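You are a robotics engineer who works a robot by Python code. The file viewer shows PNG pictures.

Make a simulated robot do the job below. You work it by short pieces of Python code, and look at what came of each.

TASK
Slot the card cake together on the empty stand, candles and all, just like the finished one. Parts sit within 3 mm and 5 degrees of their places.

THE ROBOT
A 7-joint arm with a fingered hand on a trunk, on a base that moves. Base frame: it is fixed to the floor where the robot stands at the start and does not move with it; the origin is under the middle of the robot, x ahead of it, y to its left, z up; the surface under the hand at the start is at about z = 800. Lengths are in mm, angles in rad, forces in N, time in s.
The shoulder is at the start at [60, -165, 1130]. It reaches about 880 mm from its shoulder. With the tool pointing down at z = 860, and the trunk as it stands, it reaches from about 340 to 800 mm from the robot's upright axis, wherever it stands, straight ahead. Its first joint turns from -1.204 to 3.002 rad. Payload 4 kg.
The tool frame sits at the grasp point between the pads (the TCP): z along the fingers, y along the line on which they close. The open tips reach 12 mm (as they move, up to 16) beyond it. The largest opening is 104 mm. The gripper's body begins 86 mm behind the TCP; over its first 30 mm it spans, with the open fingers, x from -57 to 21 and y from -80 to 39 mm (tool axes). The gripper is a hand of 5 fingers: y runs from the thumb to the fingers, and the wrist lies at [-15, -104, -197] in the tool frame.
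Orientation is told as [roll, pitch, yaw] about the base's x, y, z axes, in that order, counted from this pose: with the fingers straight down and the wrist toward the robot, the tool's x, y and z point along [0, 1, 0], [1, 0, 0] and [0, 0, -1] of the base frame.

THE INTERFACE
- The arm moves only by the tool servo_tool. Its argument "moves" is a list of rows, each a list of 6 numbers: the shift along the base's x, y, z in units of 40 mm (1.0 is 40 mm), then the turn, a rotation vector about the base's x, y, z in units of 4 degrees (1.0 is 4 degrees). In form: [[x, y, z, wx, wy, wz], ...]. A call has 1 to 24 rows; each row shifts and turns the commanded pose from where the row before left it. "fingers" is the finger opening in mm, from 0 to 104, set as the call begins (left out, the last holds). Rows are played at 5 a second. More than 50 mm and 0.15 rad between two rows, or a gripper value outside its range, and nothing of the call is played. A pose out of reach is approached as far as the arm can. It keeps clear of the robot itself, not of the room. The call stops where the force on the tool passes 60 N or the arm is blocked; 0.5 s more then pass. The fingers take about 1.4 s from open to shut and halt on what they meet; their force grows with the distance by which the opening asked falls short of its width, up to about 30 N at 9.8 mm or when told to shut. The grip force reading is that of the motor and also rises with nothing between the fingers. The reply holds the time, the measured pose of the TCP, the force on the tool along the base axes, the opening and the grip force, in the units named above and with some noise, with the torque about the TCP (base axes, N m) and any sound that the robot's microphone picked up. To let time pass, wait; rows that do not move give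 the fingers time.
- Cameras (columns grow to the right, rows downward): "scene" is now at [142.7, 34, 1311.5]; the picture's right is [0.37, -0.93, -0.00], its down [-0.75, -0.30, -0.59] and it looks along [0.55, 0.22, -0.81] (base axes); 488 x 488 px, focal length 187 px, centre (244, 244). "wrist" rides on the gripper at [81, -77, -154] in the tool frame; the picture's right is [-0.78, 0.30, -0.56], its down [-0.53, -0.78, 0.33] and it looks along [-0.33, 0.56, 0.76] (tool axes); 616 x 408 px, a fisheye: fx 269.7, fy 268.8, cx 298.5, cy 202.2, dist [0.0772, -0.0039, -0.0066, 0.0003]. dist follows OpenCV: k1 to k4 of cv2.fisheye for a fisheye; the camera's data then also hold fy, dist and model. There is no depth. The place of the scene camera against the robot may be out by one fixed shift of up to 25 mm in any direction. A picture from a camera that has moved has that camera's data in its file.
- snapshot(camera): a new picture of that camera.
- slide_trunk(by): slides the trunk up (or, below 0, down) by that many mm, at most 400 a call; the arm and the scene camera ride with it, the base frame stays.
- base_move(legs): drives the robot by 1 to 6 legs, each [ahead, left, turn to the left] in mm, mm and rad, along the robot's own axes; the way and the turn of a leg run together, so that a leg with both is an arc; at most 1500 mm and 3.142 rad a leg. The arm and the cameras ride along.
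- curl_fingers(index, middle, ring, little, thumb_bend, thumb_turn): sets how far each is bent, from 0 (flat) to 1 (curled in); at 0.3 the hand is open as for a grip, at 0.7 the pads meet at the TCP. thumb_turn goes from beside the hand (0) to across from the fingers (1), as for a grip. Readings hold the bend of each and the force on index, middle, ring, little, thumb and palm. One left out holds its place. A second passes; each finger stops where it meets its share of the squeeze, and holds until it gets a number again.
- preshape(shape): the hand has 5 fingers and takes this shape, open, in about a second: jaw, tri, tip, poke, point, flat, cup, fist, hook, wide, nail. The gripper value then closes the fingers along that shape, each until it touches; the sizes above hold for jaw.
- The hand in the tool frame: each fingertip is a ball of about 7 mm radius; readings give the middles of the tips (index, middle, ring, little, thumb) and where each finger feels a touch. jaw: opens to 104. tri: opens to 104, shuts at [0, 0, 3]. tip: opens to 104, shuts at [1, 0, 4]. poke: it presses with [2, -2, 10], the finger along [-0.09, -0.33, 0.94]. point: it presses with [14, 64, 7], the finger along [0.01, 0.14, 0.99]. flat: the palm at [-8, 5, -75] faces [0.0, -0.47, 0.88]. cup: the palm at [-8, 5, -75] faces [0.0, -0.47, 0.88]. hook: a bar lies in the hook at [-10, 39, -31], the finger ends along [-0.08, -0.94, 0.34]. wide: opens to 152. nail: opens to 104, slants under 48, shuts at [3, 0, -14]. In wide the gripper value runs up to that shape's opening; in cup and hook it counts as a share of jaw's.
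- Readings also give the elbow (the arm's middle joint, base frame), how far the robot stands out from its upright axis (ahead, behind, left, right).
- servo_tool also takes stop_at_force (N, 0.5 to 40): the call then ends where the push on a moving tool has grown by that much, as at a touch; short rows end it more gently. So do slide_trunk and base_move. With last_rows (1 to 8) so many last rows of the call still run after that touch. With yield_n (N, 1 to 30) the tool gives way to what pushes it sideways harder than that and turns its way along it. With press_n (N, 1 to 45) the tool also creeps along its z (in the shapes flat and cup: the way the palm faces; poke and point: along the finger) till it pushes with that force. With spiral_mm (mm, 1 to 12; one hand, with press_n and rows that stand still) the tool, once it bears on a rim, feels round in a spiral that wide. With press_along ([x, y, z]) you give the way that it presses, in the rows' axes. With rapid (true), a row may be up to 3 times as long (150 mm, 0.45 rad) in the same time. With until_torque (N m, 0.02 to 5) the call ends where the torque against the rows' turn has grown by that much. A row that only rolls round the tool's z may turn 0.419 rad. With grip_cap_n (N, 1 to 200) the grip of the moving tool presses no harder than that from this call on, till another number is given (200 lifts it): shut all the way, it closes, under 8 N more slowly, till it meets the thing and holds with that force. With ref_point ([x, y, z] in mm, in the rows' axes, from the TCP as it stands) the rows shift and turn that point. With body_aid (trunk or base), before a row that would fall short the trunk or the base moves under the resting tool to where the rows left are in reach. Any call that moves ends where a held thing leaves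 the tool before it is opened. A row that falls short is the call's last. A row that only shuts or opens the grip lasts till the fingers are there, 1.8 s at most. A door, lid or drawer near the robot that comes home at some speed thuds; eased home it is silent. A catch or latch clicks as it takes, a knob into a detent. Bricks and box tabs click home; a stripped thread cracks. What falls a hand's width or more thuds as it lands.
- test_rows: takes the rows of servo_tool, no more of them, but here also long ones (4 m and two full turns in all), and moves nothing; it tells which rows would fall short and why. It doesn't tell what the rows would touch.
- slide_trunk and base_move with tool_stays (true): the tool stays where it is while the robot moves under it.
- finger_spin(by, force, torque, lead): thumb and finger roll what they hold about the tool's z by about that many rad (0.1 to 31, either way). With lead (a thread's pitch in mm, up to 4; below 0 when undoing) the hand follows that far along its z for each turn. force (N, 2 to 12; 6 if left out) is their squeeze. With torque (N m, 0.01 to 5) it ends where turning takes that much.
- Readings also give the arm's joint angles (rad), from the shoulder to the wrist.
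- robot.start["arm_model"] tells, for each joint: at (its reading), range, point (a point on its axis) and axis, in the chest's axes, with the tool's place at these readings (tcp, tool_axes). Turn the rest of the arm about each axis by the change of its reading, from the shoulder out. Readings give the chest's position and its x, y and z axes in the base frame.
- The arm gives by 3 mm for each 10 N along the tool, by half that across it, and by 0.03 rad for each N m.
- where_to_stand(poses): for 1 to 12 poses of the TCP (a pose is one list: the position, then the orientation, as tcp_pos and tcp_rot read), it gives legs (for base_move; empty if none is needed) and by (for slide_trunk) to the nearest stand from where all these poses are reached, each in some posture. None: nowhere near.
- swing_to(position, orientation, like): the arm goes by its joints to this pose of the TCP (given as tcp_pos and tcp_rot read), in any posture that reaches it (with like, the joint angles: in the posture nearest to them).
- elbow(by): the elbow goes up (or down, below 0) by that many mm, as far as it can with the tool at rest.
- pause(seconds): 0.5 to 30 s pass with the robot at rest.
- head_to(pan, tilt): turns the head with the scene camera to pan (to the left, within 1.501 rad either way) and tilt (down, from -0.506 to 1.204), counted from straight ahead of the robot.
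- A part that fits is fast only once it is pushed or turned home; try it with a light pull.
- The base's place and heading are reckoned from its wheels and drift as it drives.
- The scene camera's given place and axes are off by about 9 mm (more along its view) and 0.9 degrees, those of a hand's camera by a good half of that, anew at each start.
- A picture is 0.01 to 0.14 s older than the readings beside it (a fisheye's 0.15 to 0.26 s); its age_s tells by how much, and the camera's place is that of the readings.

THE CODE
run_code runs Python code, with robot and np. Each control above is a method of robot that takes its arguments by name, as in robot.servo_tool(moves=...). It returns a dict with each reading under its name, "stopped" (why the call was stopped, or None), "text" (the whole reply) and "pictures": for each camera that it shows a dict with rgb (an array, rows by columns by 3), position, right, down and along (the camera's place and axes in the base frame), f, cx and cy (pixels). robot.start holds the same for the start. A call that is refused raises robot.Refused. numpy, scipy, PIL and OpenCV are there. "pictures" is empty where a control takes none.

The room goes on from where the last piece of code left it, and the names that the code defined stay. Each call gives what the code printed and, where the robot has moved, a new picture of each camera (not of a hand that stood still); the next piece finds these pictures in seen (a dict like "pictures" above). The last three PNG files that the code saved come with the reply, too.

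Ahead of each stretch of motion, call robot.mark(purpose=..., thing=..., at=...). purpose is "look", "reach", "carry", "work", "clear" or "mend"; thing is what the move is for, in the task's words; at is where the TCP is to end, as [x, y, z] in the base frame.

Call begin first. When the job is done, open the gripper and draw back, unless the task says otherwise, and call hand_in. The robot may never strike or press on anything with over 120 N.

Request:
begin()

```text
The code runs in /workdir/runs/start0.
clock: 0.0
tcp_pos: [481.1, 104.9, 1056.0]
tcp_rot: [0.003, 0.001, 0.001]
contact_force: [0.4, 0.3, -0.3]
ft_torque: [-0.03, -0.01, -0.04]
width: 103.5
grip_force: 0.0
shape: jaw
bend: [0.3, 0.3, 0.3, 0.3, 0.3, 0.97]
finger forces: [0.0, 0.0, 0.0, 0.0, 0.0, 0.1]
fingertips: [[5.8, 58.0, 2.8], [-10.6, 59.6, 3.7], [-27.7, 59.9, -1.2], [-43.1, 56.8, -18.7], [0.4, -59.2, 2.3]]
joint angles: [1.592, 0.183, -1.21, 1.873, -2.126, 1.927, -1.67]
elbow: [399.5, -206.9, 1146.6]
trunk travel left (down, up): [-625.0, 285.0]
robot x, y, heading: [-1.1, -1.9, -0.001]
stands out: [557.0, 240.0, 240.0, 275.0]
chest position: [3.7, 0.1, 1130.4]
chest axes: [[1.0, 0.0, -0.0028], [0.0, 1.0, 0.001], [0.0028, -0.001, 1.0]]
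head pan, tilt: [0.377, 0.937]
at 0 s; pictures: scene, wrist
```

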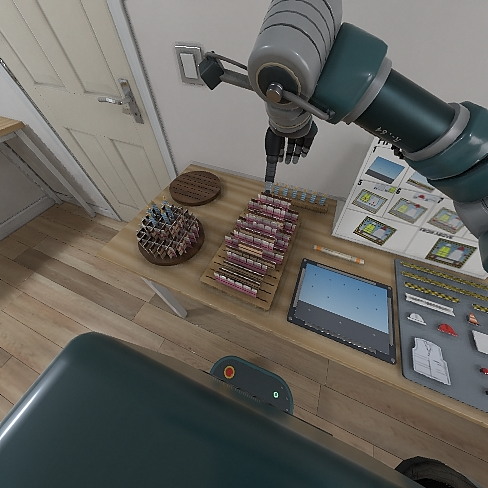

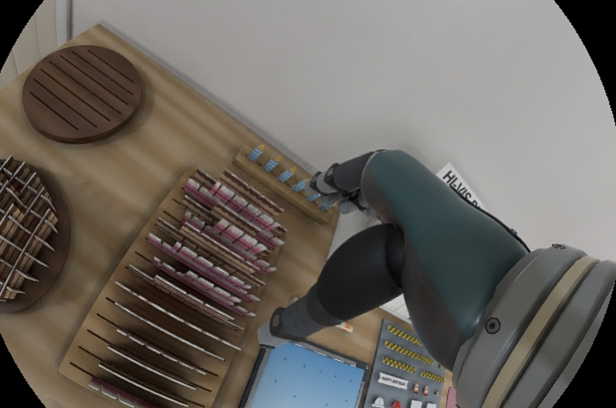

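```python
from PIL import Image
import cv2, os
print(os.getcwd())
print(robot.start.keys())
P=robot.start['pictures']
for k,v in P.items():
    print(k,{a:(b if a!='rgb' else b.shape) for a,b in v.items()})
def crop(p,box,s,name):
    im=Image.fromarray(p['rgb'] if isinstance(p,dict) else p).crop(box)
    im=im.resize((int(im.width*s),int(im.height*s)),Image.LANCZOS); im.save(name); return im
crop(P['scene'],(110,150,350,330),5,'a.png')
crop(P['wrist'],(0,20,360,408),3,'b.png')
print(robot.start['arm_model'])
```

```text
/workdir/runs/start0
dict_keys(['stopped', 'text', 'clock', 'tcp_pos', 'tcp_rot', 'contact_force', 'ft_torque', 'width', 'grip_force', 'shape', 'bend', 'finger forces', 'fingertips', 'joint angles', 'elbow', 'trunk travel left (down, up)', 'robot x, y, heading', 'stands out', 'chest position', 'chest axes', 'head pan, tilt', 'pictures', 'arm_model'])
scene {'position': array([ 142.7,   34. , 1311.5]), 'right': array([ 0.368 , -0.9298, -0.0019]), 'down': array([-0.7513, -0.2961, -0.5898]), 'along': array([ 0.5479,  0.2185, -0.8075]), 'f': 187.0, 'cx': 244.0, 'cy': 244.0, 'age_s': 0.035, 'rgb': (488, 488, 3)}
wrist {'position': array([ 404.1,  186. , 1209.7]), 'right': array([ 0.2957, -0.7775,  0.555 ]), 'down': array([-0.7777, -0.5334, -0.3328]), 'along': array([ 0.5547, -0.3332, -0.7624]), 'f': 269.7, 'cx': 298.5, 'cy': 202.2, 'fy': 268.8, 'dist': array([ 0.0772, -0.0039, -0.0066,  0.0003]), 'model': 'fisheye', 'age_s': 0.185, 'rgb': (408, 616, 3)}
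{'at': [1.59261, 0.18326, -1.21004, 1.87239, -2.12651, 1.92737, -1.66958], 'range': [[-1.15192, 2.96706], [-0.40143, 2.56563], [-2.56563, 2.56563], [0.03491, 2.51327], [-2.86234, 2.86234], [-2.00713, 2.00713], [-3.00197, 3.00197]], 'point': [[56.8, -93.9, 0.2], [56.8, -163.9, 0.2], [157.1, -182.5, 2.7], [394.3, -207.5, 15.6], [399.9, -110.0, 52.3], [370.0, 93.0, 124.7], [403.3, 93.0, 80.9]], 'axis': [[0.0, -1.0, 0.001], [0.0246, -0.0009, -0.9997], [0.983, -0.1822, 0.0243], [-0.0873, -0.3462, 0.9341], [-0.1375, 0.9329, 0.3329], [-0.7921, 0.0982, -0.6024], [0.6053, -0.0009, -0.796]], 'slides': [False, False, False, False, False, False, False], 'tcp': [475.3, 107.8, -72.1], 'tool_axes': [[0.0002, 1.0, -0.001], [1.0, -0.0002, 0.0043], [0.0043, -0.001, -1.0]]}
at 0 s; pictures: a.png, b.png
```

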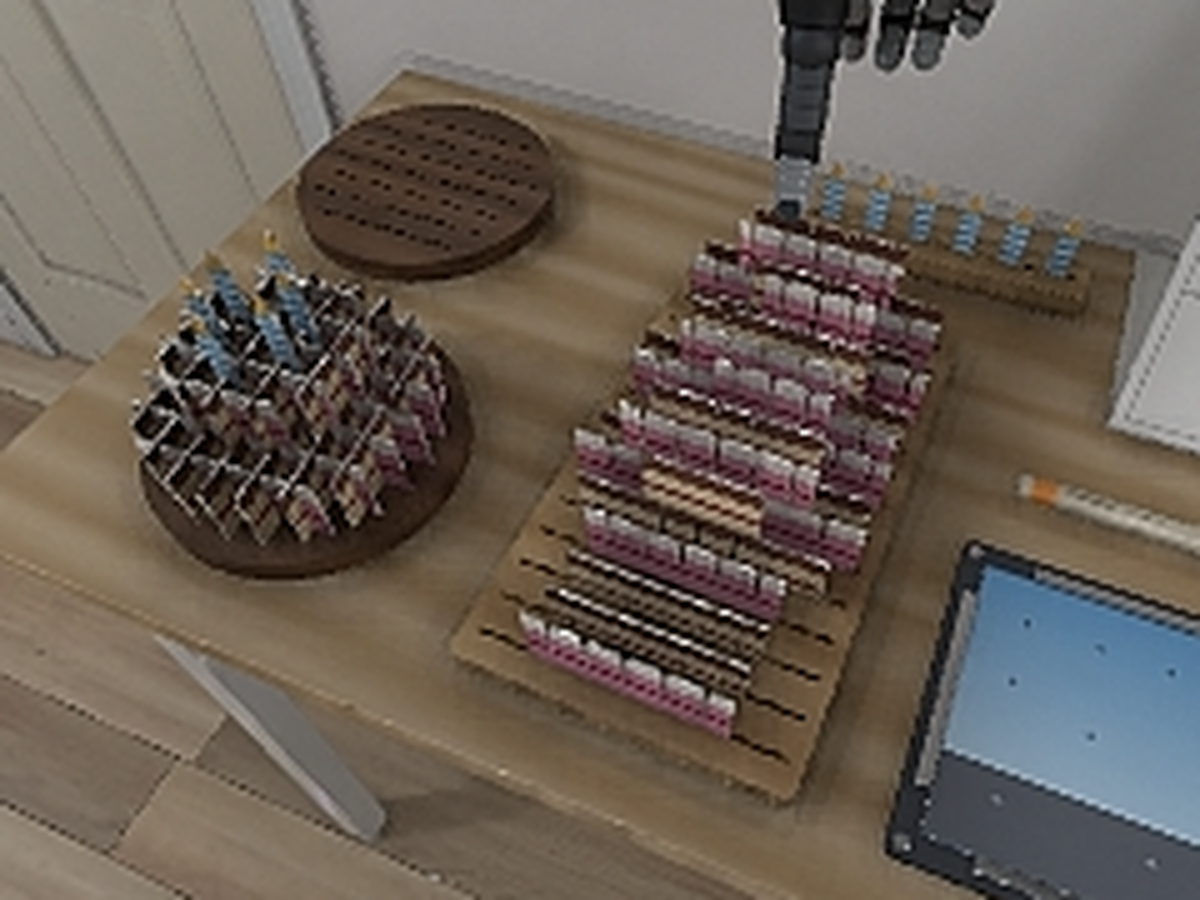

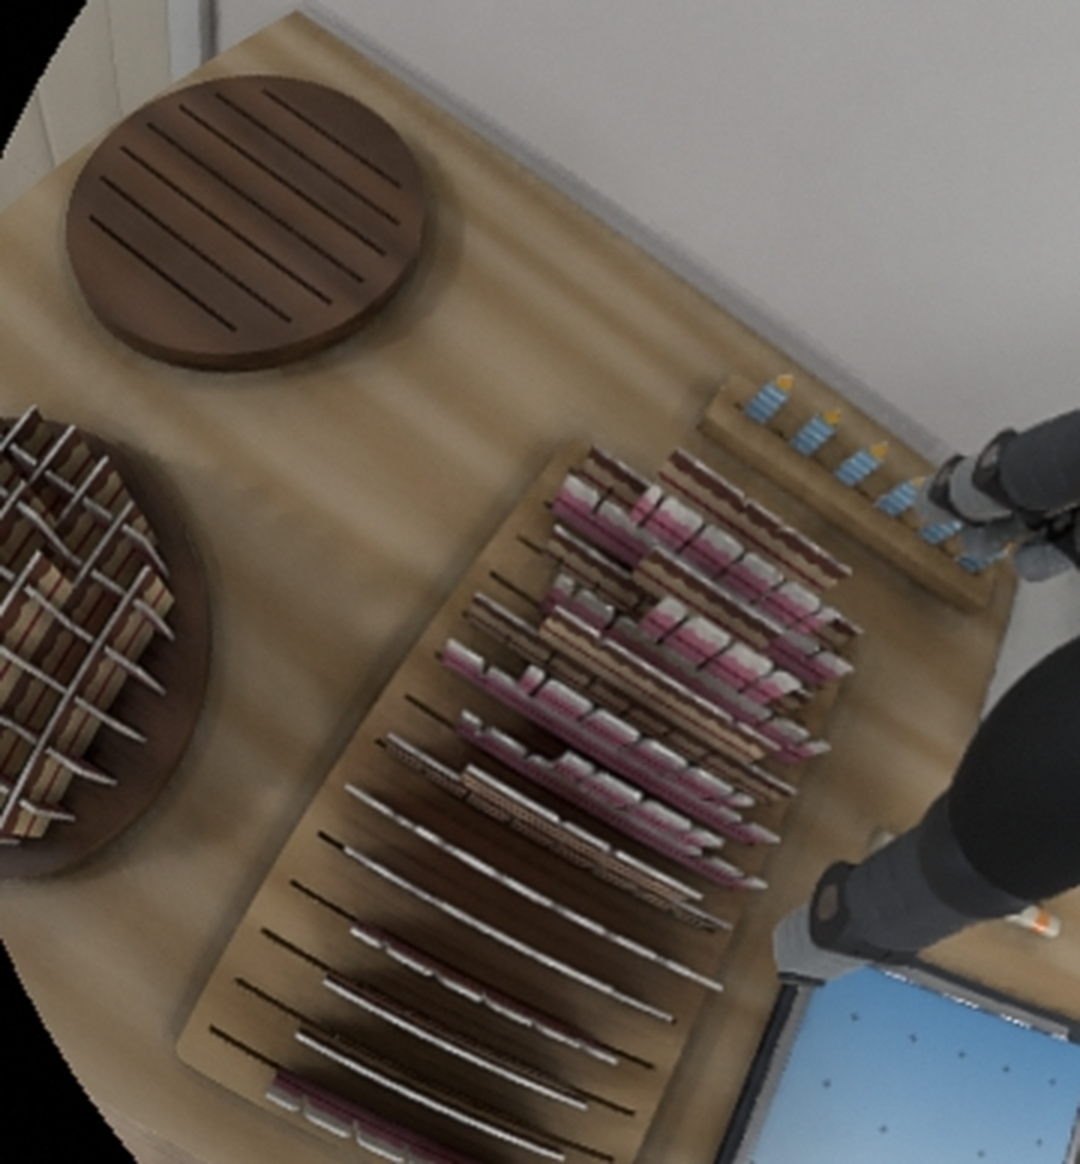

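```python
from scipy.spatial.transform import Rotation as Rot
from PIL import ImageDraw
import pickle
np.set_printoptions(precision=2,suppress=True,linewidth=160)
def camR(p): return np.array([p['right'],p['down'],p['along']],float)
def proj(p,X):
    X=np.asarray(X,float); c=(X-p['position'])@camR(p).T
    if p.get('model')=='fisheye':
        r=np.hypot(c[...,0],c[...,1]); th=np.arctan2(r,c[...,2]); k=p['dist']
        td=th*(1+k[0]*th**2+k[1]*th**4+k[2]*th**6+k[3]*th**8); s=td/np.maximum(r,1e-9)
        return np.stack([p['cx']+p['f']*s*c[...,0],p['cy']+p['fy']*s*c[...,1]],-1)
    z=np.maximum(c[...,2],1e-6)
    return np.stack([p['cx']+p['f']*c[...,0]/z,p['cy']+p['f']*c[...,1]/z],-1)
def ray(p,uv):
    uv=np.asarray(uv,float)
    if p.get('model')=='fisheye':
        x=(uv[...,0]-p['cx'])/p['f']; y=(uv[...,1]-p['cy'])/p['fy']; td=np.hypot(x,y); th=td.copy(); k=p['dist']
        for _ in range(12):
            f=th*(1+k[0]*th**2+k[1]*th**4+k[2]*th**6+k[3]*th**8)-td
            th=th-f/(1+3*k[0]*th**2+5*k[1]*th**4+7*k[2]*th**6+9*k[3]*th**8)
        s=np.sin(th)/np.maximum(td,1e-9); c=np.stack([x*s,y*s,np.cos(th)],-1)
    else:
        c=np.stack([(uv[...,0]-p['cx'])/p['f'],(uv[...,1]-p['cy'])/p['f'],np.ones(uv.shape[:-1])],-1); c/=np.linalg.norm(c,axis=-1,keepdims=True)
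    return c@np.linalg.inv(camR(p)).T
def onz(p,uv,z):
    d=ray(p,uv); t=(z-p['position'][2])/d[...,2]; return p['position']+d*np.asarray(t)[...,None]
def rect(p,o,u,v,ur,vr,s,img=None):
    # plane picture: columns along u, rows along -v (v is up in the picture)
    U=np.arange(ur[0],ur[1],1/s); V=np.arange(vr[1],vr[0],-1/s)
    X=np.asarray(o,float)+U[None,:,None]*np.asarray(u,float)+V[:,None,None]*np.asarray(v,float)
    m=proj(p,X).astype(np.float32)
    return cv2.remap(p['rgb'] if img is None else img,m[...,0],m[...,1],cv2.INTER_CUBIC)
def top(p,xr,yr,z,s,name=None,grid=50):
    im=rect(p,[0,0,z],[0,-1,0],[1,0,0],(-yr[1],-yr[0]),xr,s)
    im=Image.fromarray(np.clip(im,0,255).astype(np.uint8)); d=ImageDraw.Draw(im)
    if grid:
        for x in np.arange(np.ceil(xr[0]/grid)*grid,xr[1],grid):
            r=(xr[1]-x)*s; d.line([(0,r),(12,r)],fill=(255,255,0)); d.text((14,r-5),'x%d'%x,fill=(255,255,0))
            for y in np.arange(np.ceil(yr[0]/grid)*grid,yr[1],grid):
                c=(yr[1]-y)*s; d.ellipse([c-1.5,r-1.5,c+1.5,r+1.5],fill=(0,255,0))
        for y in np.arange(np.ceil(yr[0]/grid)*grid,yr[1],grid):
            c=(yr[1]-y)*s; d.line([(c,0),(c,12)],fill=(255,255,0)); d.text((c-10,14),'y%d'%y,fill=(255,255,0))
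    if name: im.save(name)
    return im
def avg(cam,n=6):
    ps=[robot.snapshot(camera=cam)['pictures'][cam] for _ in range(n)]
    p=dict(ps[-1]); p['all']=[q['rgb'] for q in ps]; p['f32']=np.mean([q['rgb'].astype(np.float32) for q in ps],0); p['rgb']=np.round(p['f32']).astype(np.uint8)
    for k in ('position','right','down','along'): p[k]=np.mean([q[k] for q in ps],0)
    print(cam,'pos sd',np.std([q['position'] for q in ps],0),'noise',np.mean(np.std([q['rgb'].astype(float) for q in ps],0)))
    return p
r=robot.snapshot(camera='wrist'); print(r['text'])
S0=avg('scene'); W0=avg('wrist')
top(S0,(200,750),(-150,600),800,1.5,'a.png'); top(W0,(200,750),(-150,600),800,1.5,'b.png')
```

```text
taken
scene pos sd [0. 0. 0.] noise 0.6681744108295351
wrist pos sd [0. 0. 0.] noise 3.8055466828195468
at 0 s; pictures: a.png, b.png
```

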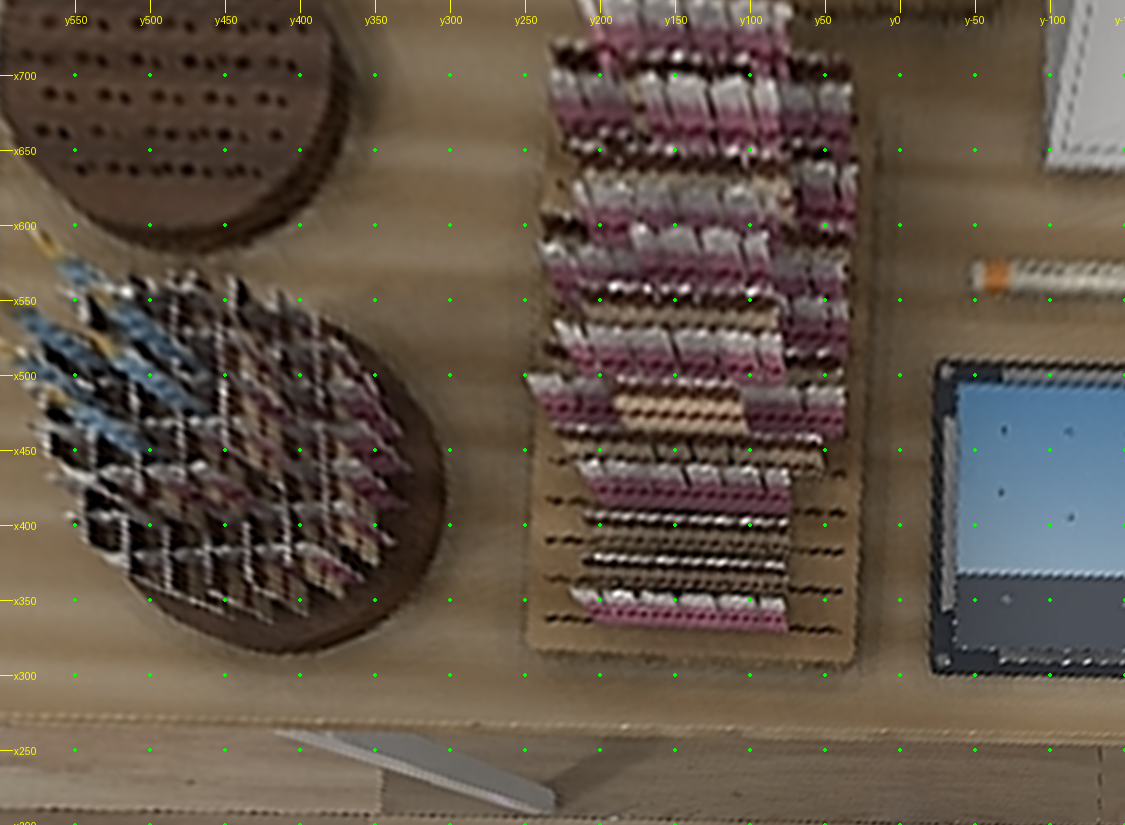

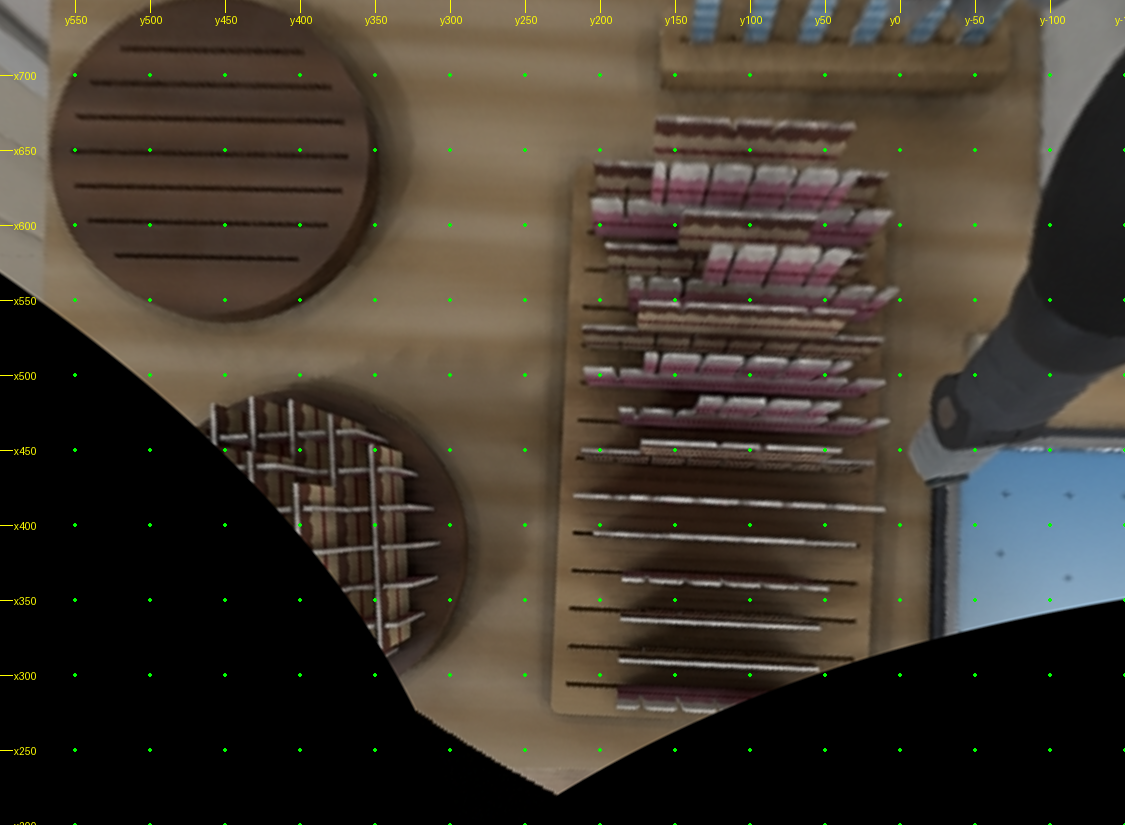

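```python
import time
print(robot.start['text'])
poses=[[290,120,850,0,0,0],[620,120,890,0,0,0],[570,450,860,0,0,0],[710,450,860,0,0,0],[640,380,880,0,0,1.57],[640,520,880,0,0,1.57],[700,-30,880,0,0,0],[700,130,880,0,0,0]]
print(robot.where_to_stand(poses=poses))
for ps in ([[640,450,880,0,0,-1.57]],[[640,450,880,0,0,3.14]],[[640,450,880,0,0,1.57]],[[640,450,880,0,0,0]]):
    print(ps,robot.where_to_stand(poses=ps)['text'])
W0=avg('wrist',24)
crop(W0,(120,140,300,330),6,'a.png'); crop(W0,(50,250,260,408),6,'b.png'); crop(S0,(125,190,215,275),12,'c.png')
```

```text
clock: 0.0
tcp_pos: [481.1, 104.9, 1056.0]
tcp_rot: [0.003, 0.001, 0.001]
contact_force: [0.4, 0.3, -0.3]
ft_torque: [-0.03, -0.01, -0.04]
width: 103.5
grip_force: 0.0
shape: jaw
bend: [0.3, 0.3, 0.3, 0.3, 0.3, 0.97]
finger forces: [0.0, 0.0, 0.0, 0.0, 0.0, 0.1]
fingertips: [[5.8, 58.0, 2.8], [-10.6, 59.6, 3.7], [-27.7, 59.9, -1.2], [-43.1, 56.8, -18.7], [0.4, -59.2, 2.3]]
joint angles: [1.592, 0.183, -1.21, 1.873, -2.126, 1.927, -1.67]
elbow: [399.5, -206.9, 1146.6]
trunk travel left (down, up): [-625.0, 285.0]
robot x, y, heading: [-1.1, -1.9, -0.001]
stands out: [557.0, 240.0, 240.0, 275.0]
chest position: [3.7, 0.1, 1130.4]
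chest axes: [[1.0, 0.0, -0.0028], [0.0, 1.0, 0.001], [0.0028, -0.001, 1.0]]
head pan, tilt: [0.377, 0.937]
{'stopped': None, 'text': 'legs: [[225.0, 225.0, 0.0], [0.0, 0.0, 0.262]]\nby: 200.0', 'legs': [[225.0, 225.0, 0.0], [0.0, 0.0, 0.262]], 'by': 200.0, 'pictures': {}}
[[640, 450, 880, 0, 0, -1.57]] legs: [[225.0, 225.0, 0.0], [0.0, 0.0, 0.524]]
by: 0.0
[[640, 450, 880, 0, 0, 3.14]] legs: [[225.0, 225.0, 0.0], [0.0, 0.0, 0.524]]
by: 0.0
[[640, 450, 880, 0, 0, 1.57]] legs: [[225.0, 150.0, 0.0]]
by: 0.0
[[640, 450, 880, 0, 0, 0]] legs: [[150.0, 225.0, 0.0]]
by: 0.0
wrist pos sd [0. 0. 0.] noise 4.902729727520326
at 0 s; pictures: scene, wrist, a.png, b.png, c.png
```

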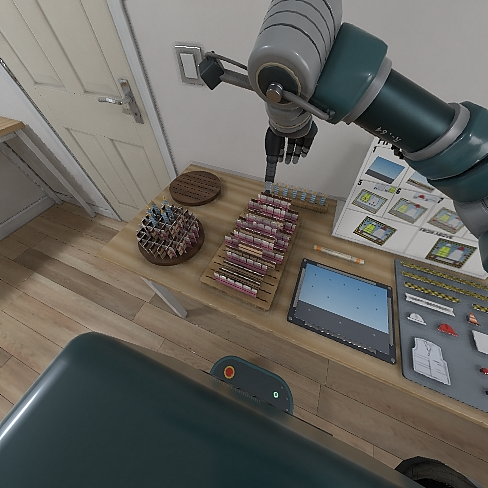

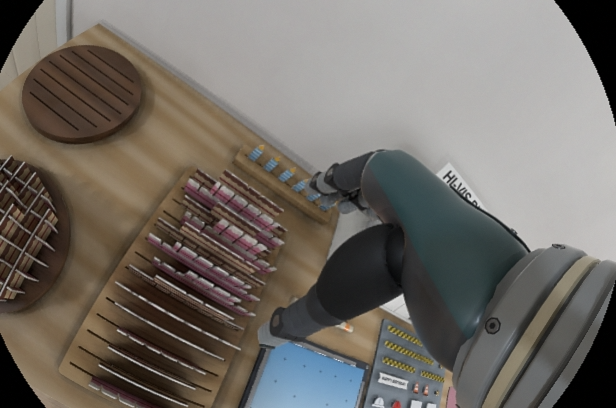

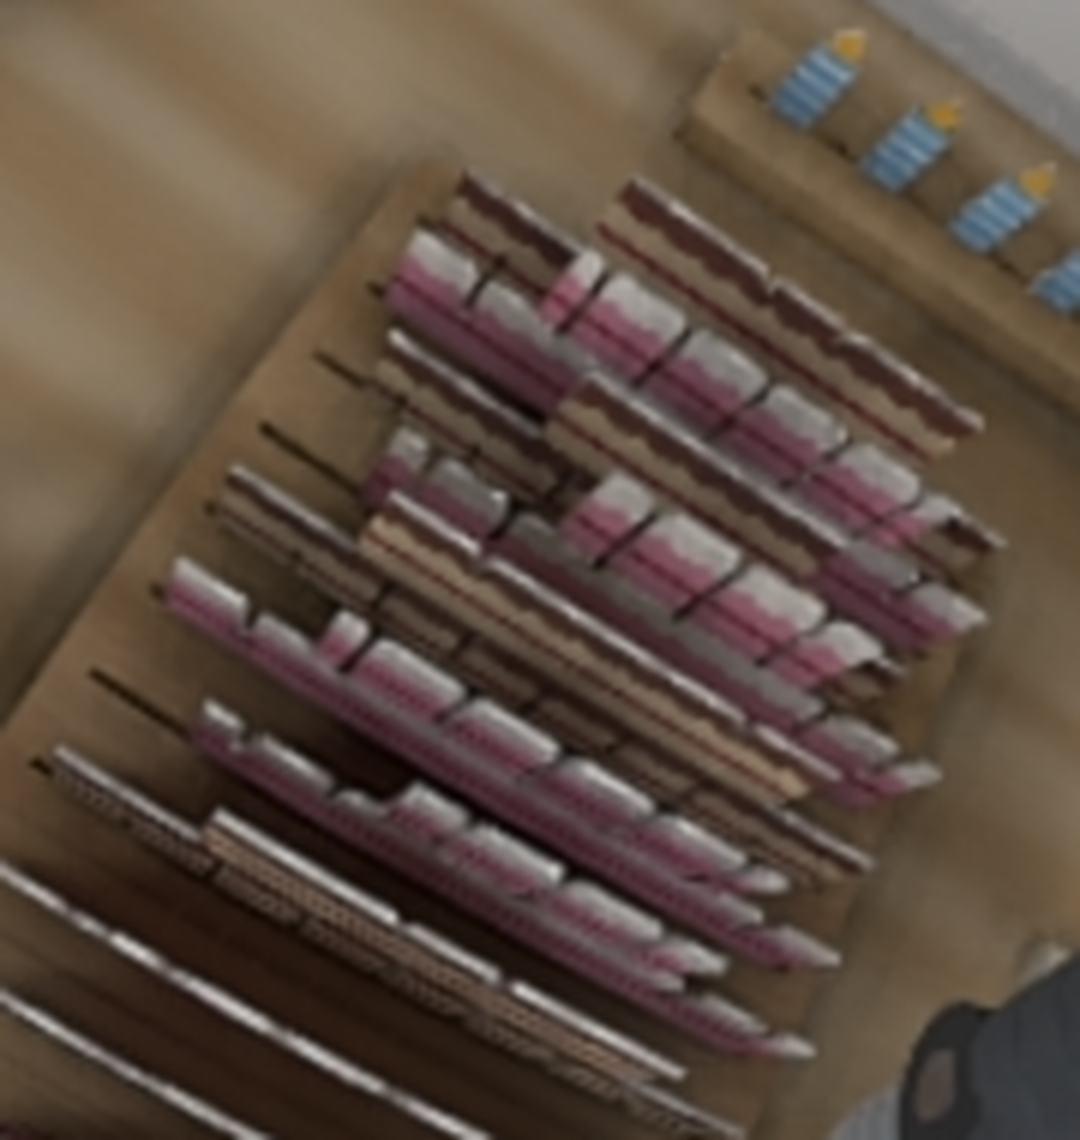

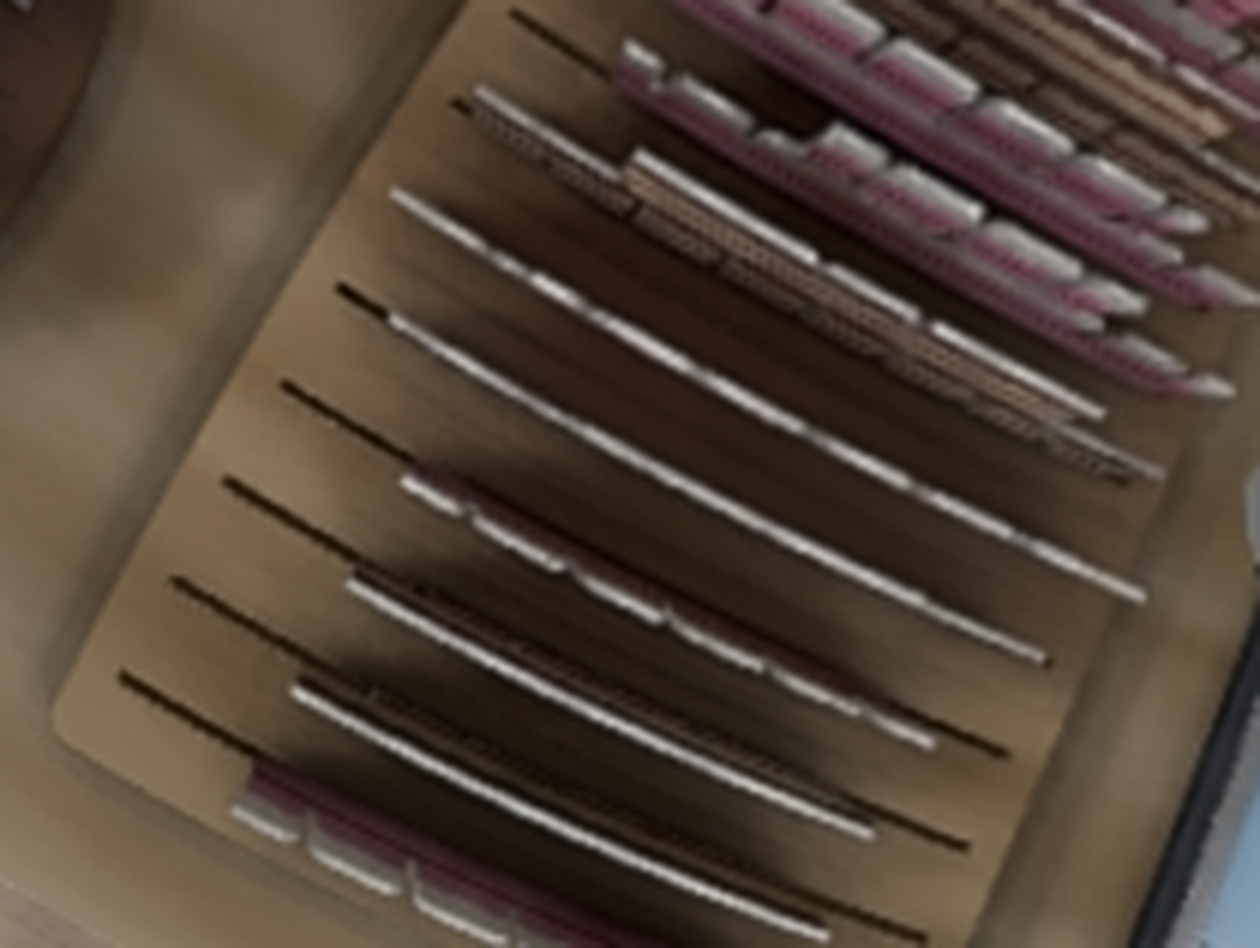

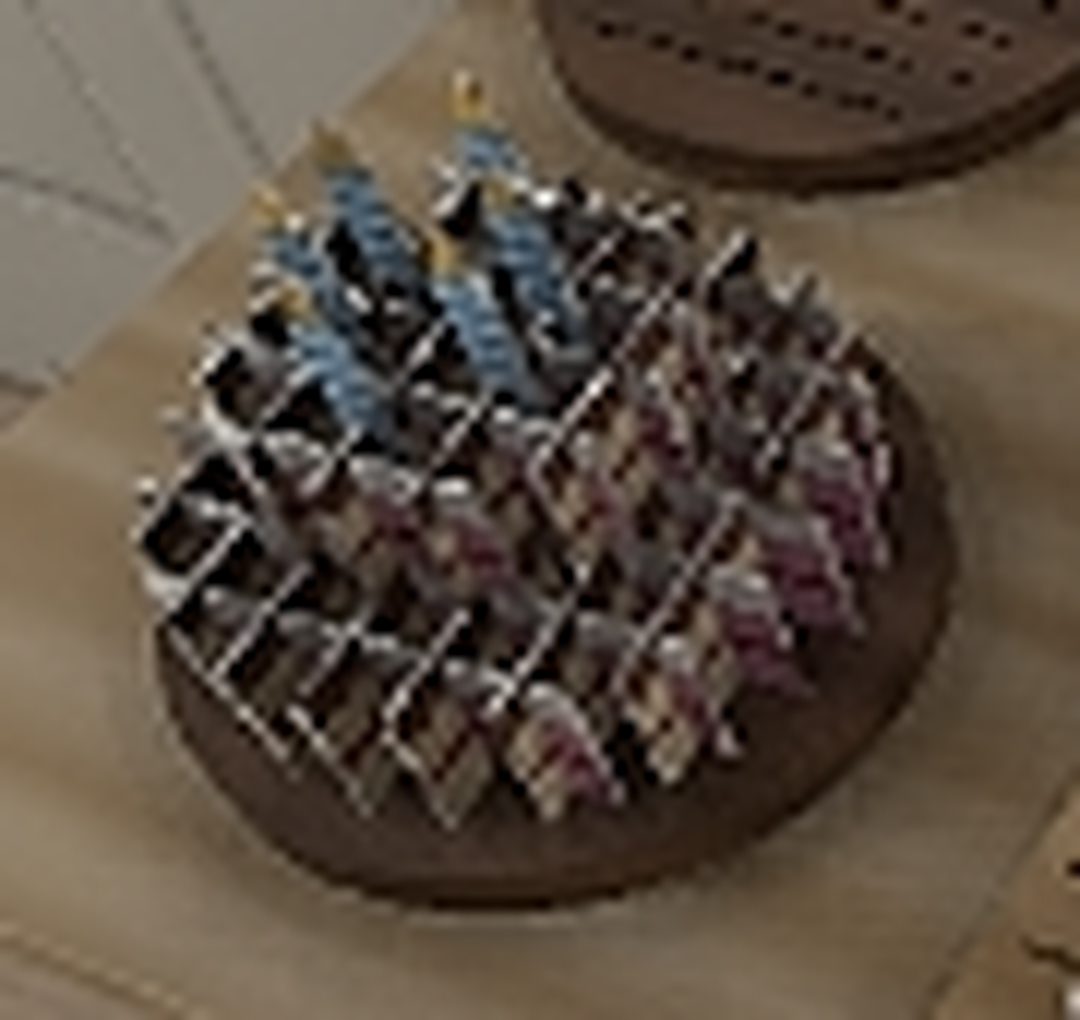

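```python
AM=robot.start['arm_model']
q0=np.array(AM['at']); QR=np.array(AM['range']); JP=np.array(AM['point']); JA=np.array(AM['axis']); JA/=np.linalg.norm(JA,axis=1,keepdims=True)
T0p=np.array(AM['tcp']); T0R=np.array(AM['tool_axes']).T
R0=np.array([[0,1,0],[1,0,0],[0,0,-1]],float).T
def rpy2R(rpy): return Rot.from_euler('xyz',rpy).as_matrix()@R0
def R2rpy(R): return Rot.from_matrix(R@R0.T).as_euler('xyz')
def fk(q):
    R=np.eye(3); t=np.zeros(3); pts=[]; axs=[]
    for i in range(7):
        pts.append(R@JP[i]+t); axs.append(R@JA[i])
        Ri=Rot.from_rotvec(JA[i]*(q[i]-q0[i])).as_matrix()
        t=t+R@(JP[i]-Ri@JP[i]); R=R@Ri
    return R@T0p+t,R@T0R,np.array(pts),np.array(axs)
def ik(p,R,q,it=150,center=0.15):
    q=np.array(q,float); mid=QR.mean(1); half=(QR[:,1]-QR[:,0])/2
    for k in range(it):
        pp,RR,pts,axs=fk(q)
        e=np.r_[(p-pp)/300,Rot.from_matrix(R@RR.T).as_rotvec()]
        J=np.vstack([np.cross(axs,pp-pts).T/300,axs.T])
        Ji=J.T@np.linalg.inv(J@J.T+1e-3*np.eye(6))
        g=-((q-mid)/half)**5*center*(k<it-20)
        dq=Ji@e+(np.eye(7)-np.linalg.pinv(J)@J)@g
        n=np.abs(dq).max(); q=np.clip(q+dq*min(1,0.2/max(n,1e-9)),QR[:,0],QR[:,1])
    pp,RR,pts,axs=fk(q)
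    return q,np.linalg.norm(p-pp)+300*np.linalg.norm(Rot.from_matrix(R@RR.T).as_rotvec()),np.min(np.minimum(q-QR[:,0],QR[:,1]-q)),pts
for uv,z in [((250,362),250),((250,362),350),((185,316),0),((150,281),760),((100,333),1150),((250,400),1150)]:
    print(uv,z,onz(S0,uv,z))
tg=[('rack near',[290,120,850],0),('rack far',[620,120,890],0),('st near',[570,450,860],0),('st far',[710,450,860],0),('st R',[640,380,870],1.57),('st L',[640,520,870],1.57),('st -90',[640,450,900],-1.57),('candle',[700,-30,880],0),('candle',[700,130,880],0),('cand st',[660,450,940],0)]
for bx,by,bh,dz in [(0,400,0,0),(0,500,0,0),(50,450,0,0),(50,450,0,-100),(50,450,0,100),(0,600,-0.3,0),(50,550,0,0)]:
    print('base',bx,by,bh,dz)
    Rb=Rot.from_euler('z',bh).as_matrix(); out=[]
    for n,p,yaw in tg:
        pc=Rb.T@(np.array(p)-[bx,by,0])-[3.7,0,1130+dz]
        q,e,m,pts=ik(pc,Rb.T@rpy2R([0,0,yaw]),q0)
        out.append('%s e%.0f m%.2f q4 %.2f'%(n,e,m,q[3]))
    print('  ',' | '.join(out))
```

```text
(250, 362) 250 [219.72  35.61 250.  ]
(250, 362) 350 [212.46  35.45 350.  ]
(185, 316) 0 [323.43 538.58   0.  ]
(150, 281) 760 [270.66 408.7  760.  ]
(100, 333) 1150 [ 128.87  151.93 1150.  ]
(250, 400) 1150 [ 134.37   26.74 1150.  ]
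base 0 400 0 0
   rack near e118 m0.00 q4 2.51 | rack far e0 m0.60 q4 1.66 | st near e0 m0.63 q4 1.74 | st far e0 m0.57 q4 1.09 | st R e444 m0.00 q4 0.76 | st L e432 m0.00 q4 0.47 | st -90 e0 m0.12 q4 0.51 | candle e46 m0.00 q4 0.94 | candle e0 m0.46 q4 1.29 | cand st e0 m0.67 q4 1.39
base 0 500 0 0
   rack near e0 m0.11 q4 2.40 | rack far e0 m0.26 q4 1.49 | st near e0 m0.57 q4 1.87 | st far e0 m0.76 q4 1.25 | st R e507 m0.00 q4 0.65 | st L e429 m0.00 q4 0.74 | st -90 e0 m0.22 q4 0.94 | candle e272 m0.00 q4 0.17 | candle e0 m0.11 q4 1.12 | cand st e0 m0.80 q4 1.53
base 50 450 0 0
   rack near e81 m0.00 q4 2.51 | rack far e0 m0.51 q4 1.78 | st near e0 m0.52 q4 2.00 | st far e0 m0.71 q4 1.44 | st R e392 m0.00 q4 1.19 | st L e330 m0.00 q4 1.13 | st -90 e0 m0.21 q4 1.12 | candle e70 m0.00 q4 1.06 | candle e0 m0.43 q4 1.47 | cand st e0 m0.78 q4 1.69
base 50 450 0 -100
   rack near e114 m0.00 q4 2.51 | rack far e0 m0.42 q4 1.78 | st near e0 m0.50 q4 2.02 | st far e0 m0.79 q4 1.46 | st R e350 m0.00 q4 1.22 | st L e295 m0.00 q4 1.16 | st -90 e0 m0.14 q4 1.10 | candle e67 m0.00 q4 1.06 | candle e0 m0.35 q4 1.47 | cand st e0 m0.71 q4 1.63
base 50 450 0 100
   rack near e0 m0.08 q4 2.43 | rack far e0 m0.62 q4 1.70 | st near e0 m0.32 q4 1.88 | st far e0 m0.55 q4 1.32 | st R e454 m0.00 q4 1.01 | st L e389 m0.00 q4 0.97 | st -90 e0 m0.27 q4 1.02 | candle e101 m0.00 q4 0.93 | candle e0 m0.52 q4 1.37 | cand st e0 m0.60 q4 1.65
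base 0 600 -0.3 0
   rack near e4 m0.00 q4 2.06 | rack far e73 m0.00 q4 0.98 | st near e0 m0.66 q4 1.72 | st far e0 m0.55 q4 0.98 | st R e603 m0.00 q4 0.31 | st L e560 m0.00 q4 0.21 | st -90 e0 m0.23 q4 0.74 | candle e363 m0.07 q4 0.23 | candle e219 m0.00 q4 0.17 | cand st e0 m0.71 q4 1.32
base 50 550 0 0
   rack near e0 m0.20 q4 2.31 | rack far e0 m0.14 q4 1.57 | st near e0 m0.42 q4 2.09 | st far e0 m0.70 q4 1.54 | st R e460 m0.00 q4 1.07 | st L e371 m0.00 q4 1.20 | st -90 e0 m0.26 q4 1.34 | candle e296 m0.00 q4 0.25 | candle e0 m0.05 q4 1.25 | cand st e0 m0.74 q4 1.78
at 0 s; pictures: none, as the robot has not moved
```

```python
robot.mark(purpose='look',thing='finished card cake',at=[481,345,1056])
r=robot.base_move(legs=[[0,240,0]]); print(r['text'])
W1=avg('wrist',16); S1=avg('scene',4)
top(W1,(250,780),(250,620),800,2.2,'a.png')
crop(W1,(60,200,290,408),5,'b.png')
```

```text
clock: 2.0
tcp_pos: [482.6, 349.9, 1055.4]
tcp_rot: [0.002, 0.001, -0.007]
contact_force: [0.6, -0.1, 0.5]
ft_torque: [0.01, 0.0, -0.01]
width: 103.5
grip_force: 0.1
shape: jaw
bend: [0.3, 0.3, 0.3, 0.3, 0.3, 0.97]
finger forces: [0.0, 0.0, 0.0, 0.0, 0.1, 0.0]
fingertips: [[5.8, 58.0, 2.8], [-10.6, 59.6, 3.7], [-27.7, 59.9, -1.2], [-43.1, 56.8, -18.7], [0.4, -59.2, 2.3]]
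joint angles: [1.592, 0.185, -1.21, 1.873, -2.126, 1.927, -1.67]
elbow: [398.9, 37.2, 1142.6]
trunk travel left (down, up): [-625.0, 285.0]
robot x, y, heading: [-0.3, 247.6, -0.005]
stands out: [557.0, 240.0, 240.0, 276.0]
chest position: [4.6, 245.0, 1130.2]
chest axes: [[1.0, -0.0046, -0.0028], [0.0046, 1.0, 0.0018], [0.0028, -0.0019, 1.0]]
head pan, tilt: [0.377, 0.937]
wrist pos sd [0. 0. 0.] noise 4.743624397405526
scene pos sd [0. 0. 0.] noise 0.6072782420103182
at 2 s; pictures: scene, wrist, a.png, b.png
```

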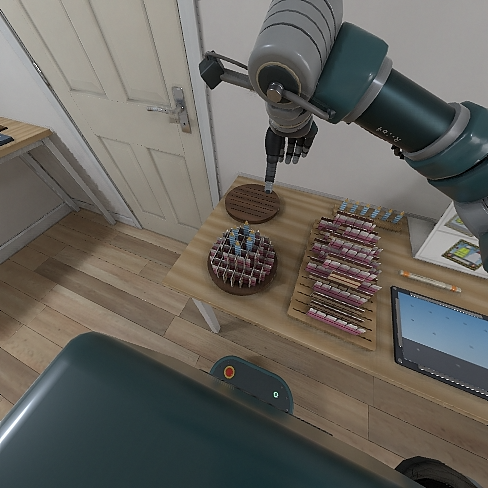

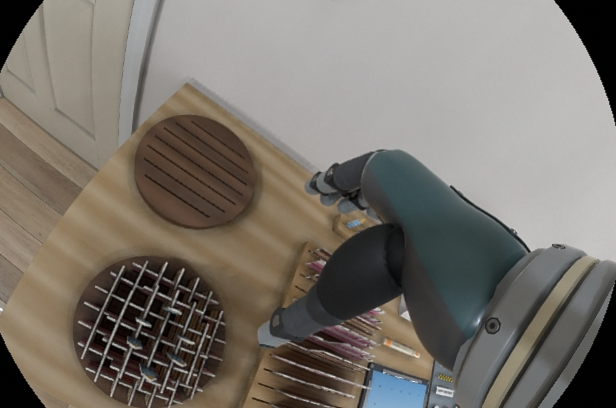

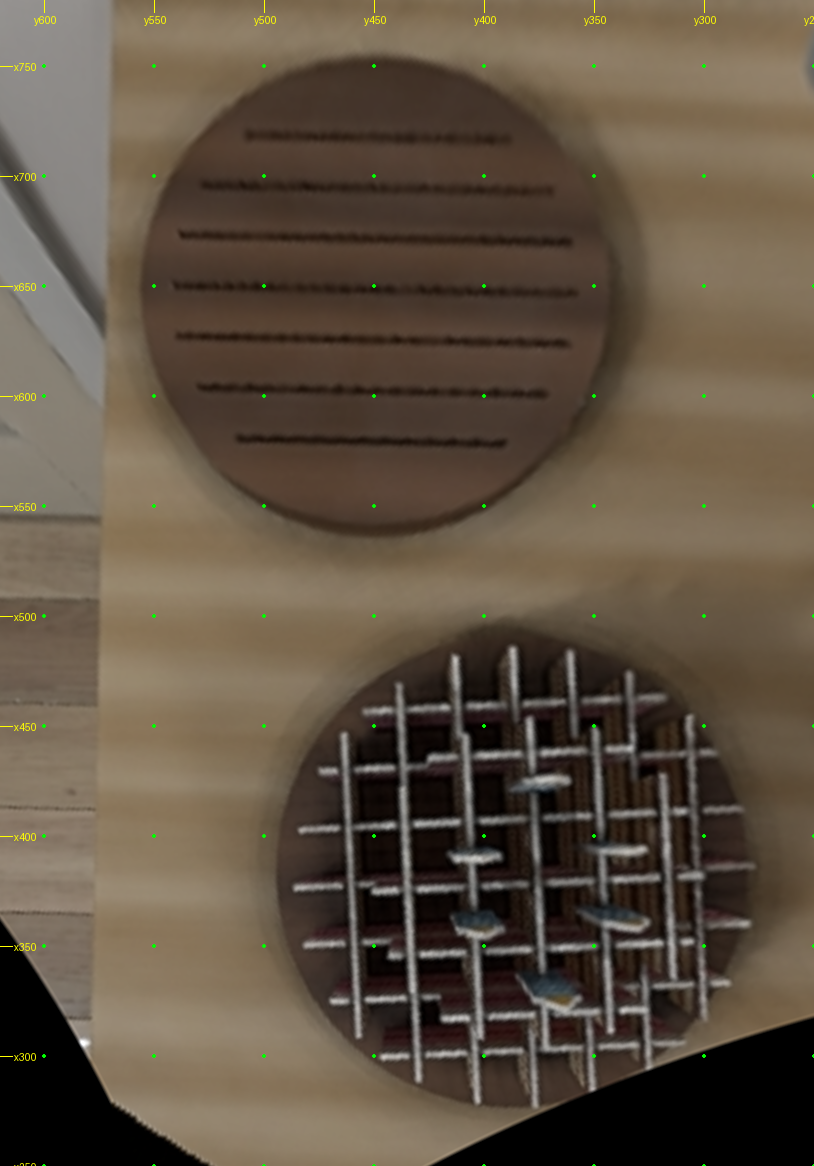

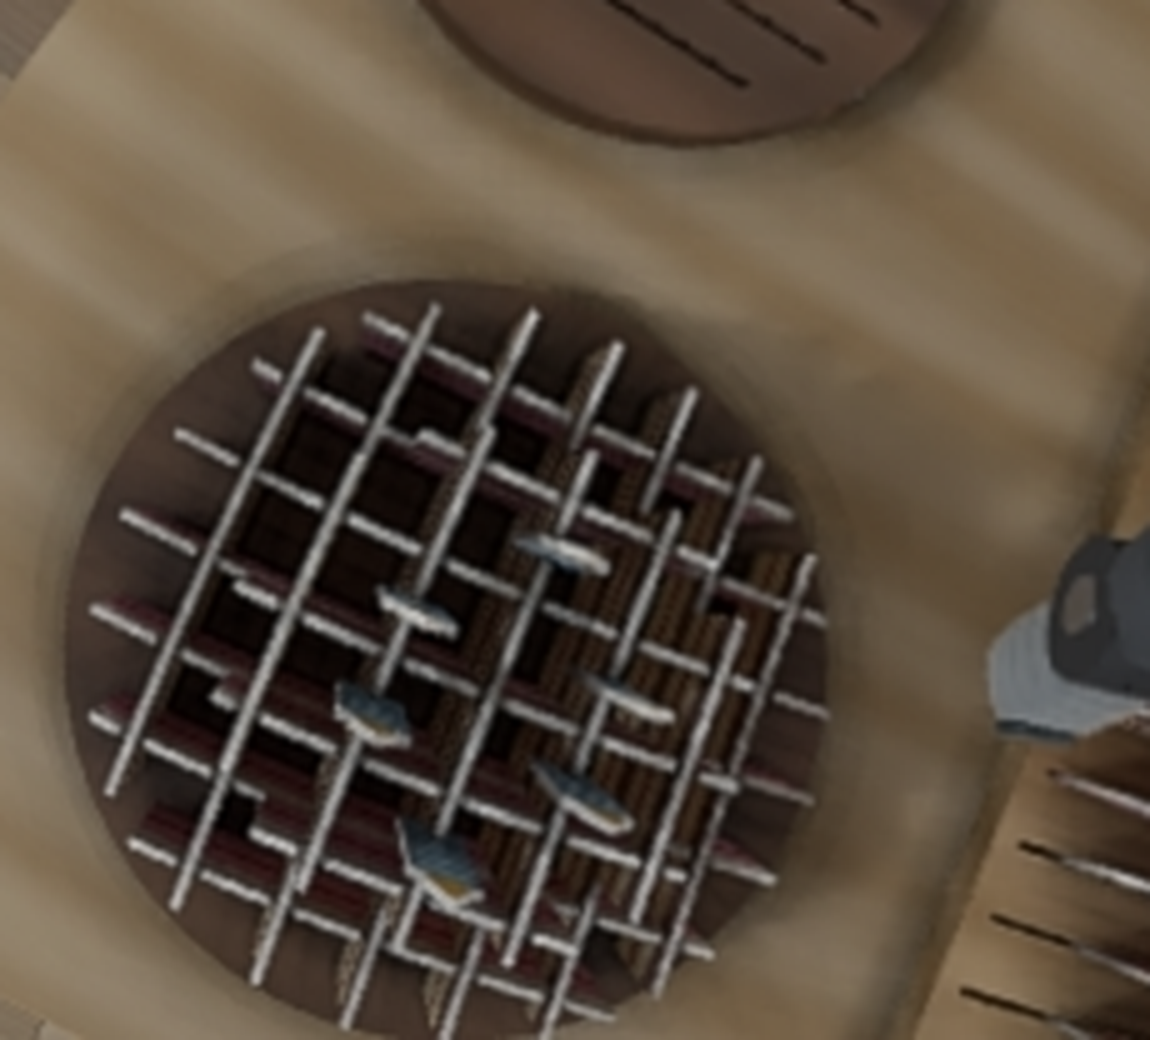

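```python
from scipy.optimize import minimize
def ikbest(p,R,seeds):
    best=None
    for s in seeds:
        q,e,m,pts=ik(p,R,s,it=70)
        sc=m if e<2 else -e/300
        if best is None or sc>best[0]: best=(sc,q,pts)
    return best
tg=[('rk n',[295,120,850],0),('rk n hi',[295,120,930],0),('rk far',[620,120,890],0),('st n',[570,448,850],0),('st f',[710,448,860],0),('st-90R',[637,378,870],-1.57),('st-90L',[637,518,870],-1.57),('cdR',[700,-30,860],0),('cdL',[700,130,860],0)]
seeds=[q0,np.array([0.9,0.8,-1.0,1.5,-1.5,1.5,-1.0])]
t=time.time(); res=[]
for bx in (20,):
  for by in (380,440,500):
    for bh in (-0.3,0,0.25):
      for dz in (0,130):
        Rb=Rot.from_euler('z',bh).as_matrix(); out=[]
        for n,p,yaw in tg:
            pc=Rb.T@(np.array(p)-[bx,by,0])-[3.7,0,1130+dz]
            out.append(ikbest(pc,Rb.T@rpy2R([0,0,yaw]),seeds)[0])
        print(bx,by,bh,dz,np.array(out))
print(time.time()-t)
crop(S1,(150,170,330,360),6,'a.png')
```

```text
20 380 -0.3 0 [-0.3  -0.42  0.64  0.35  0.11 -0.38 -1.42 -0.16  0.46]
20 380 -0.3 130 [-0.09 -0.09  0.65  0.3  -0.07 -0.88 -1.56 -0.48  0.47]
20 380 0 0 [-0.62 -0.78  0.67  0.6   0.56  0.21 -0.7   0.01  0.58]
20 380 0 130 [-0.71 -0.34  0.54  0.35  0.48  0.29 -0.27 -0.11  0.68]
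20 380 0.25 0 [-0.69 -0.63  0.62  0.54  0.68  0.22  0.12  0.03  0.6 ]
20 380 0.25 130 [-1.02 -0.39  0.49  0.28  0.51  0.32  0.07 -0.04  0.63]
20 440 -0.3 0 [ 0.   -0.12  0.46  0.51  0.27  0.07 -0.92 -0.56  0.27]
20 440 -0.3 130 [ 0.01  0.07  0.56  0.36  0.18 -0.23 -1.24 -0.75  0.2 ]
20 440 0 0 [-0.21 -0.35  0.49  0.55  0.72  0.25  0.09 -0.3   0.39]
20 440 0 130 [-0.16  0.    0.63  0.28  0.58  0.34 -0.13 -0.58  0.46]
20 440 0.25 0 [-0.2  -0.15  0.5   0.48  0.65  0.24  0.18 -0.27  0.41]
20 440 0.25 130 [ 0.05  0.    0.64  0.21  0.47  0.34  0.28 -0.49  0.54]
20 500 -0.3 0 [ 0.14  0.1   0.24  0.59  0.42  0.23 -0.48 -0.87  0.03]
20 500 -0.3 130 [ 0.13  0.2   0.3   0.33  0.33  0.14 -1.03 -1.07 -0.15]
20 500 0 0 [ 0.09  0.04  0.28  0.51  0.73  0.28  0.19 -0.72  0.17]
20 500 0 130 [ 0.13  0.15  0.4   0.23  0.56  0.38  0.21 -0.97  0.15]
20 500 0.25 0 [ 0.08 -0.25  0.29  0.42  0.64  0.24  0.22 -0.63  0.19]
20 500 0.25 130 [ 0.18  0.15  0.45  0.16  0.45  0.36  0.31 -1.14  0.23]
15.564535140991211
at 2 s; pictures: a.png
```

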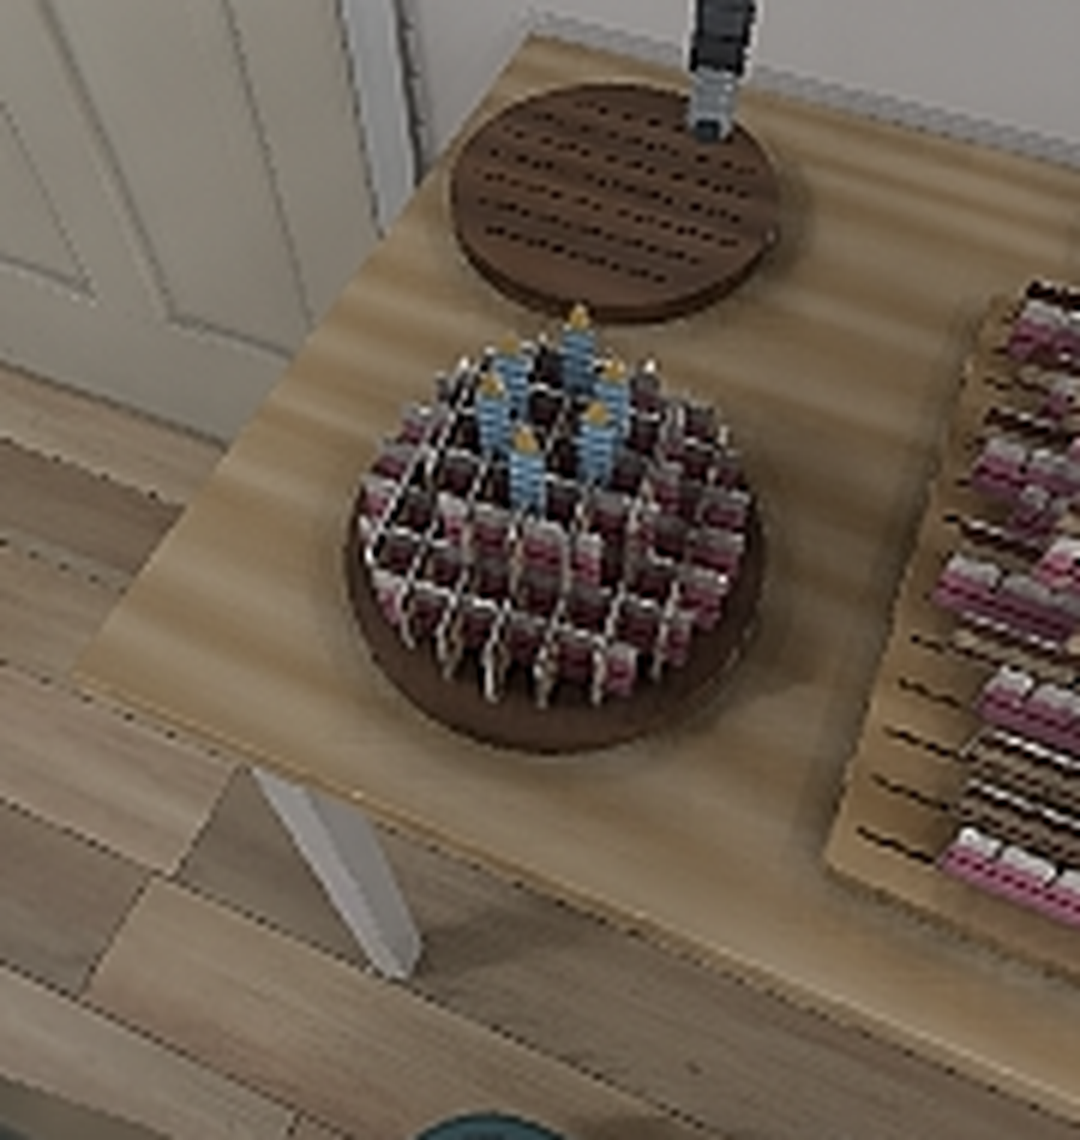

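```python
robot.mark(purpose='reach',thing='cards in the rack and the empty stand',at=[502,607,1056])
r=robot.base_move(legs=[[20,255,0]]); print(r['text'])
W2=avg('wrist',16); S2=avg('scene',4); st2=r
top(W2,(250,780),(250,620),813,2.2,'a.png')
```

```text
clock: 4.0
tcp_pos: [503.3, 602.4, 1056.7]
tcp_rot: [0.002, 0.001, -0.007]
contact_force: [0.1, -1.1, 0.0]
ft_torque: [0.04, 0.03, 0.0]
width: 103.5
grip_force: 0.0
shape: jaw
bend: [0.3, 0.3, 0.3, 0.3, 0.3, 0.97]
finger forces: [0.0, 0.0, 0.1, 0.0, 0.0, 0.0]
fingertips: [[5.8, 58.0, 2.8], [-10.6, 59.6, 3.7], [-27.7, 59.9, -1.2], [-43.1, 56.8, -18.7], [0.4, -59.2, 2.3]]
joint angles: [1.593, 0.185, -1.21, 1.873, -2.126, 1.927, -1.67]
elbow: [419.5, 287.3, 1145.4]
trunk travel left (down, up): [-625.0, 285.0]
robot x, y, heading: [17.4, 500.9, -0.007]
stands out: [557.0, 240.0, 240.0, 276.0]
chest position: [24.5, 497.6, 1129.4]
chest axes: [[1.0, -0.0059, -0.0027], [0.0059, 1.0, 0.002], [0.0027, -0.002, 1.0]]
head pan, tilt: [0.377, 0.937]
wrist pos sd [0. 0. 0.] noise 7.020147411717399
scene pos sd [0. 0. 0.] noise 0.6075914953024317
at 4 s; pictures: scene, wrist, a.png
```

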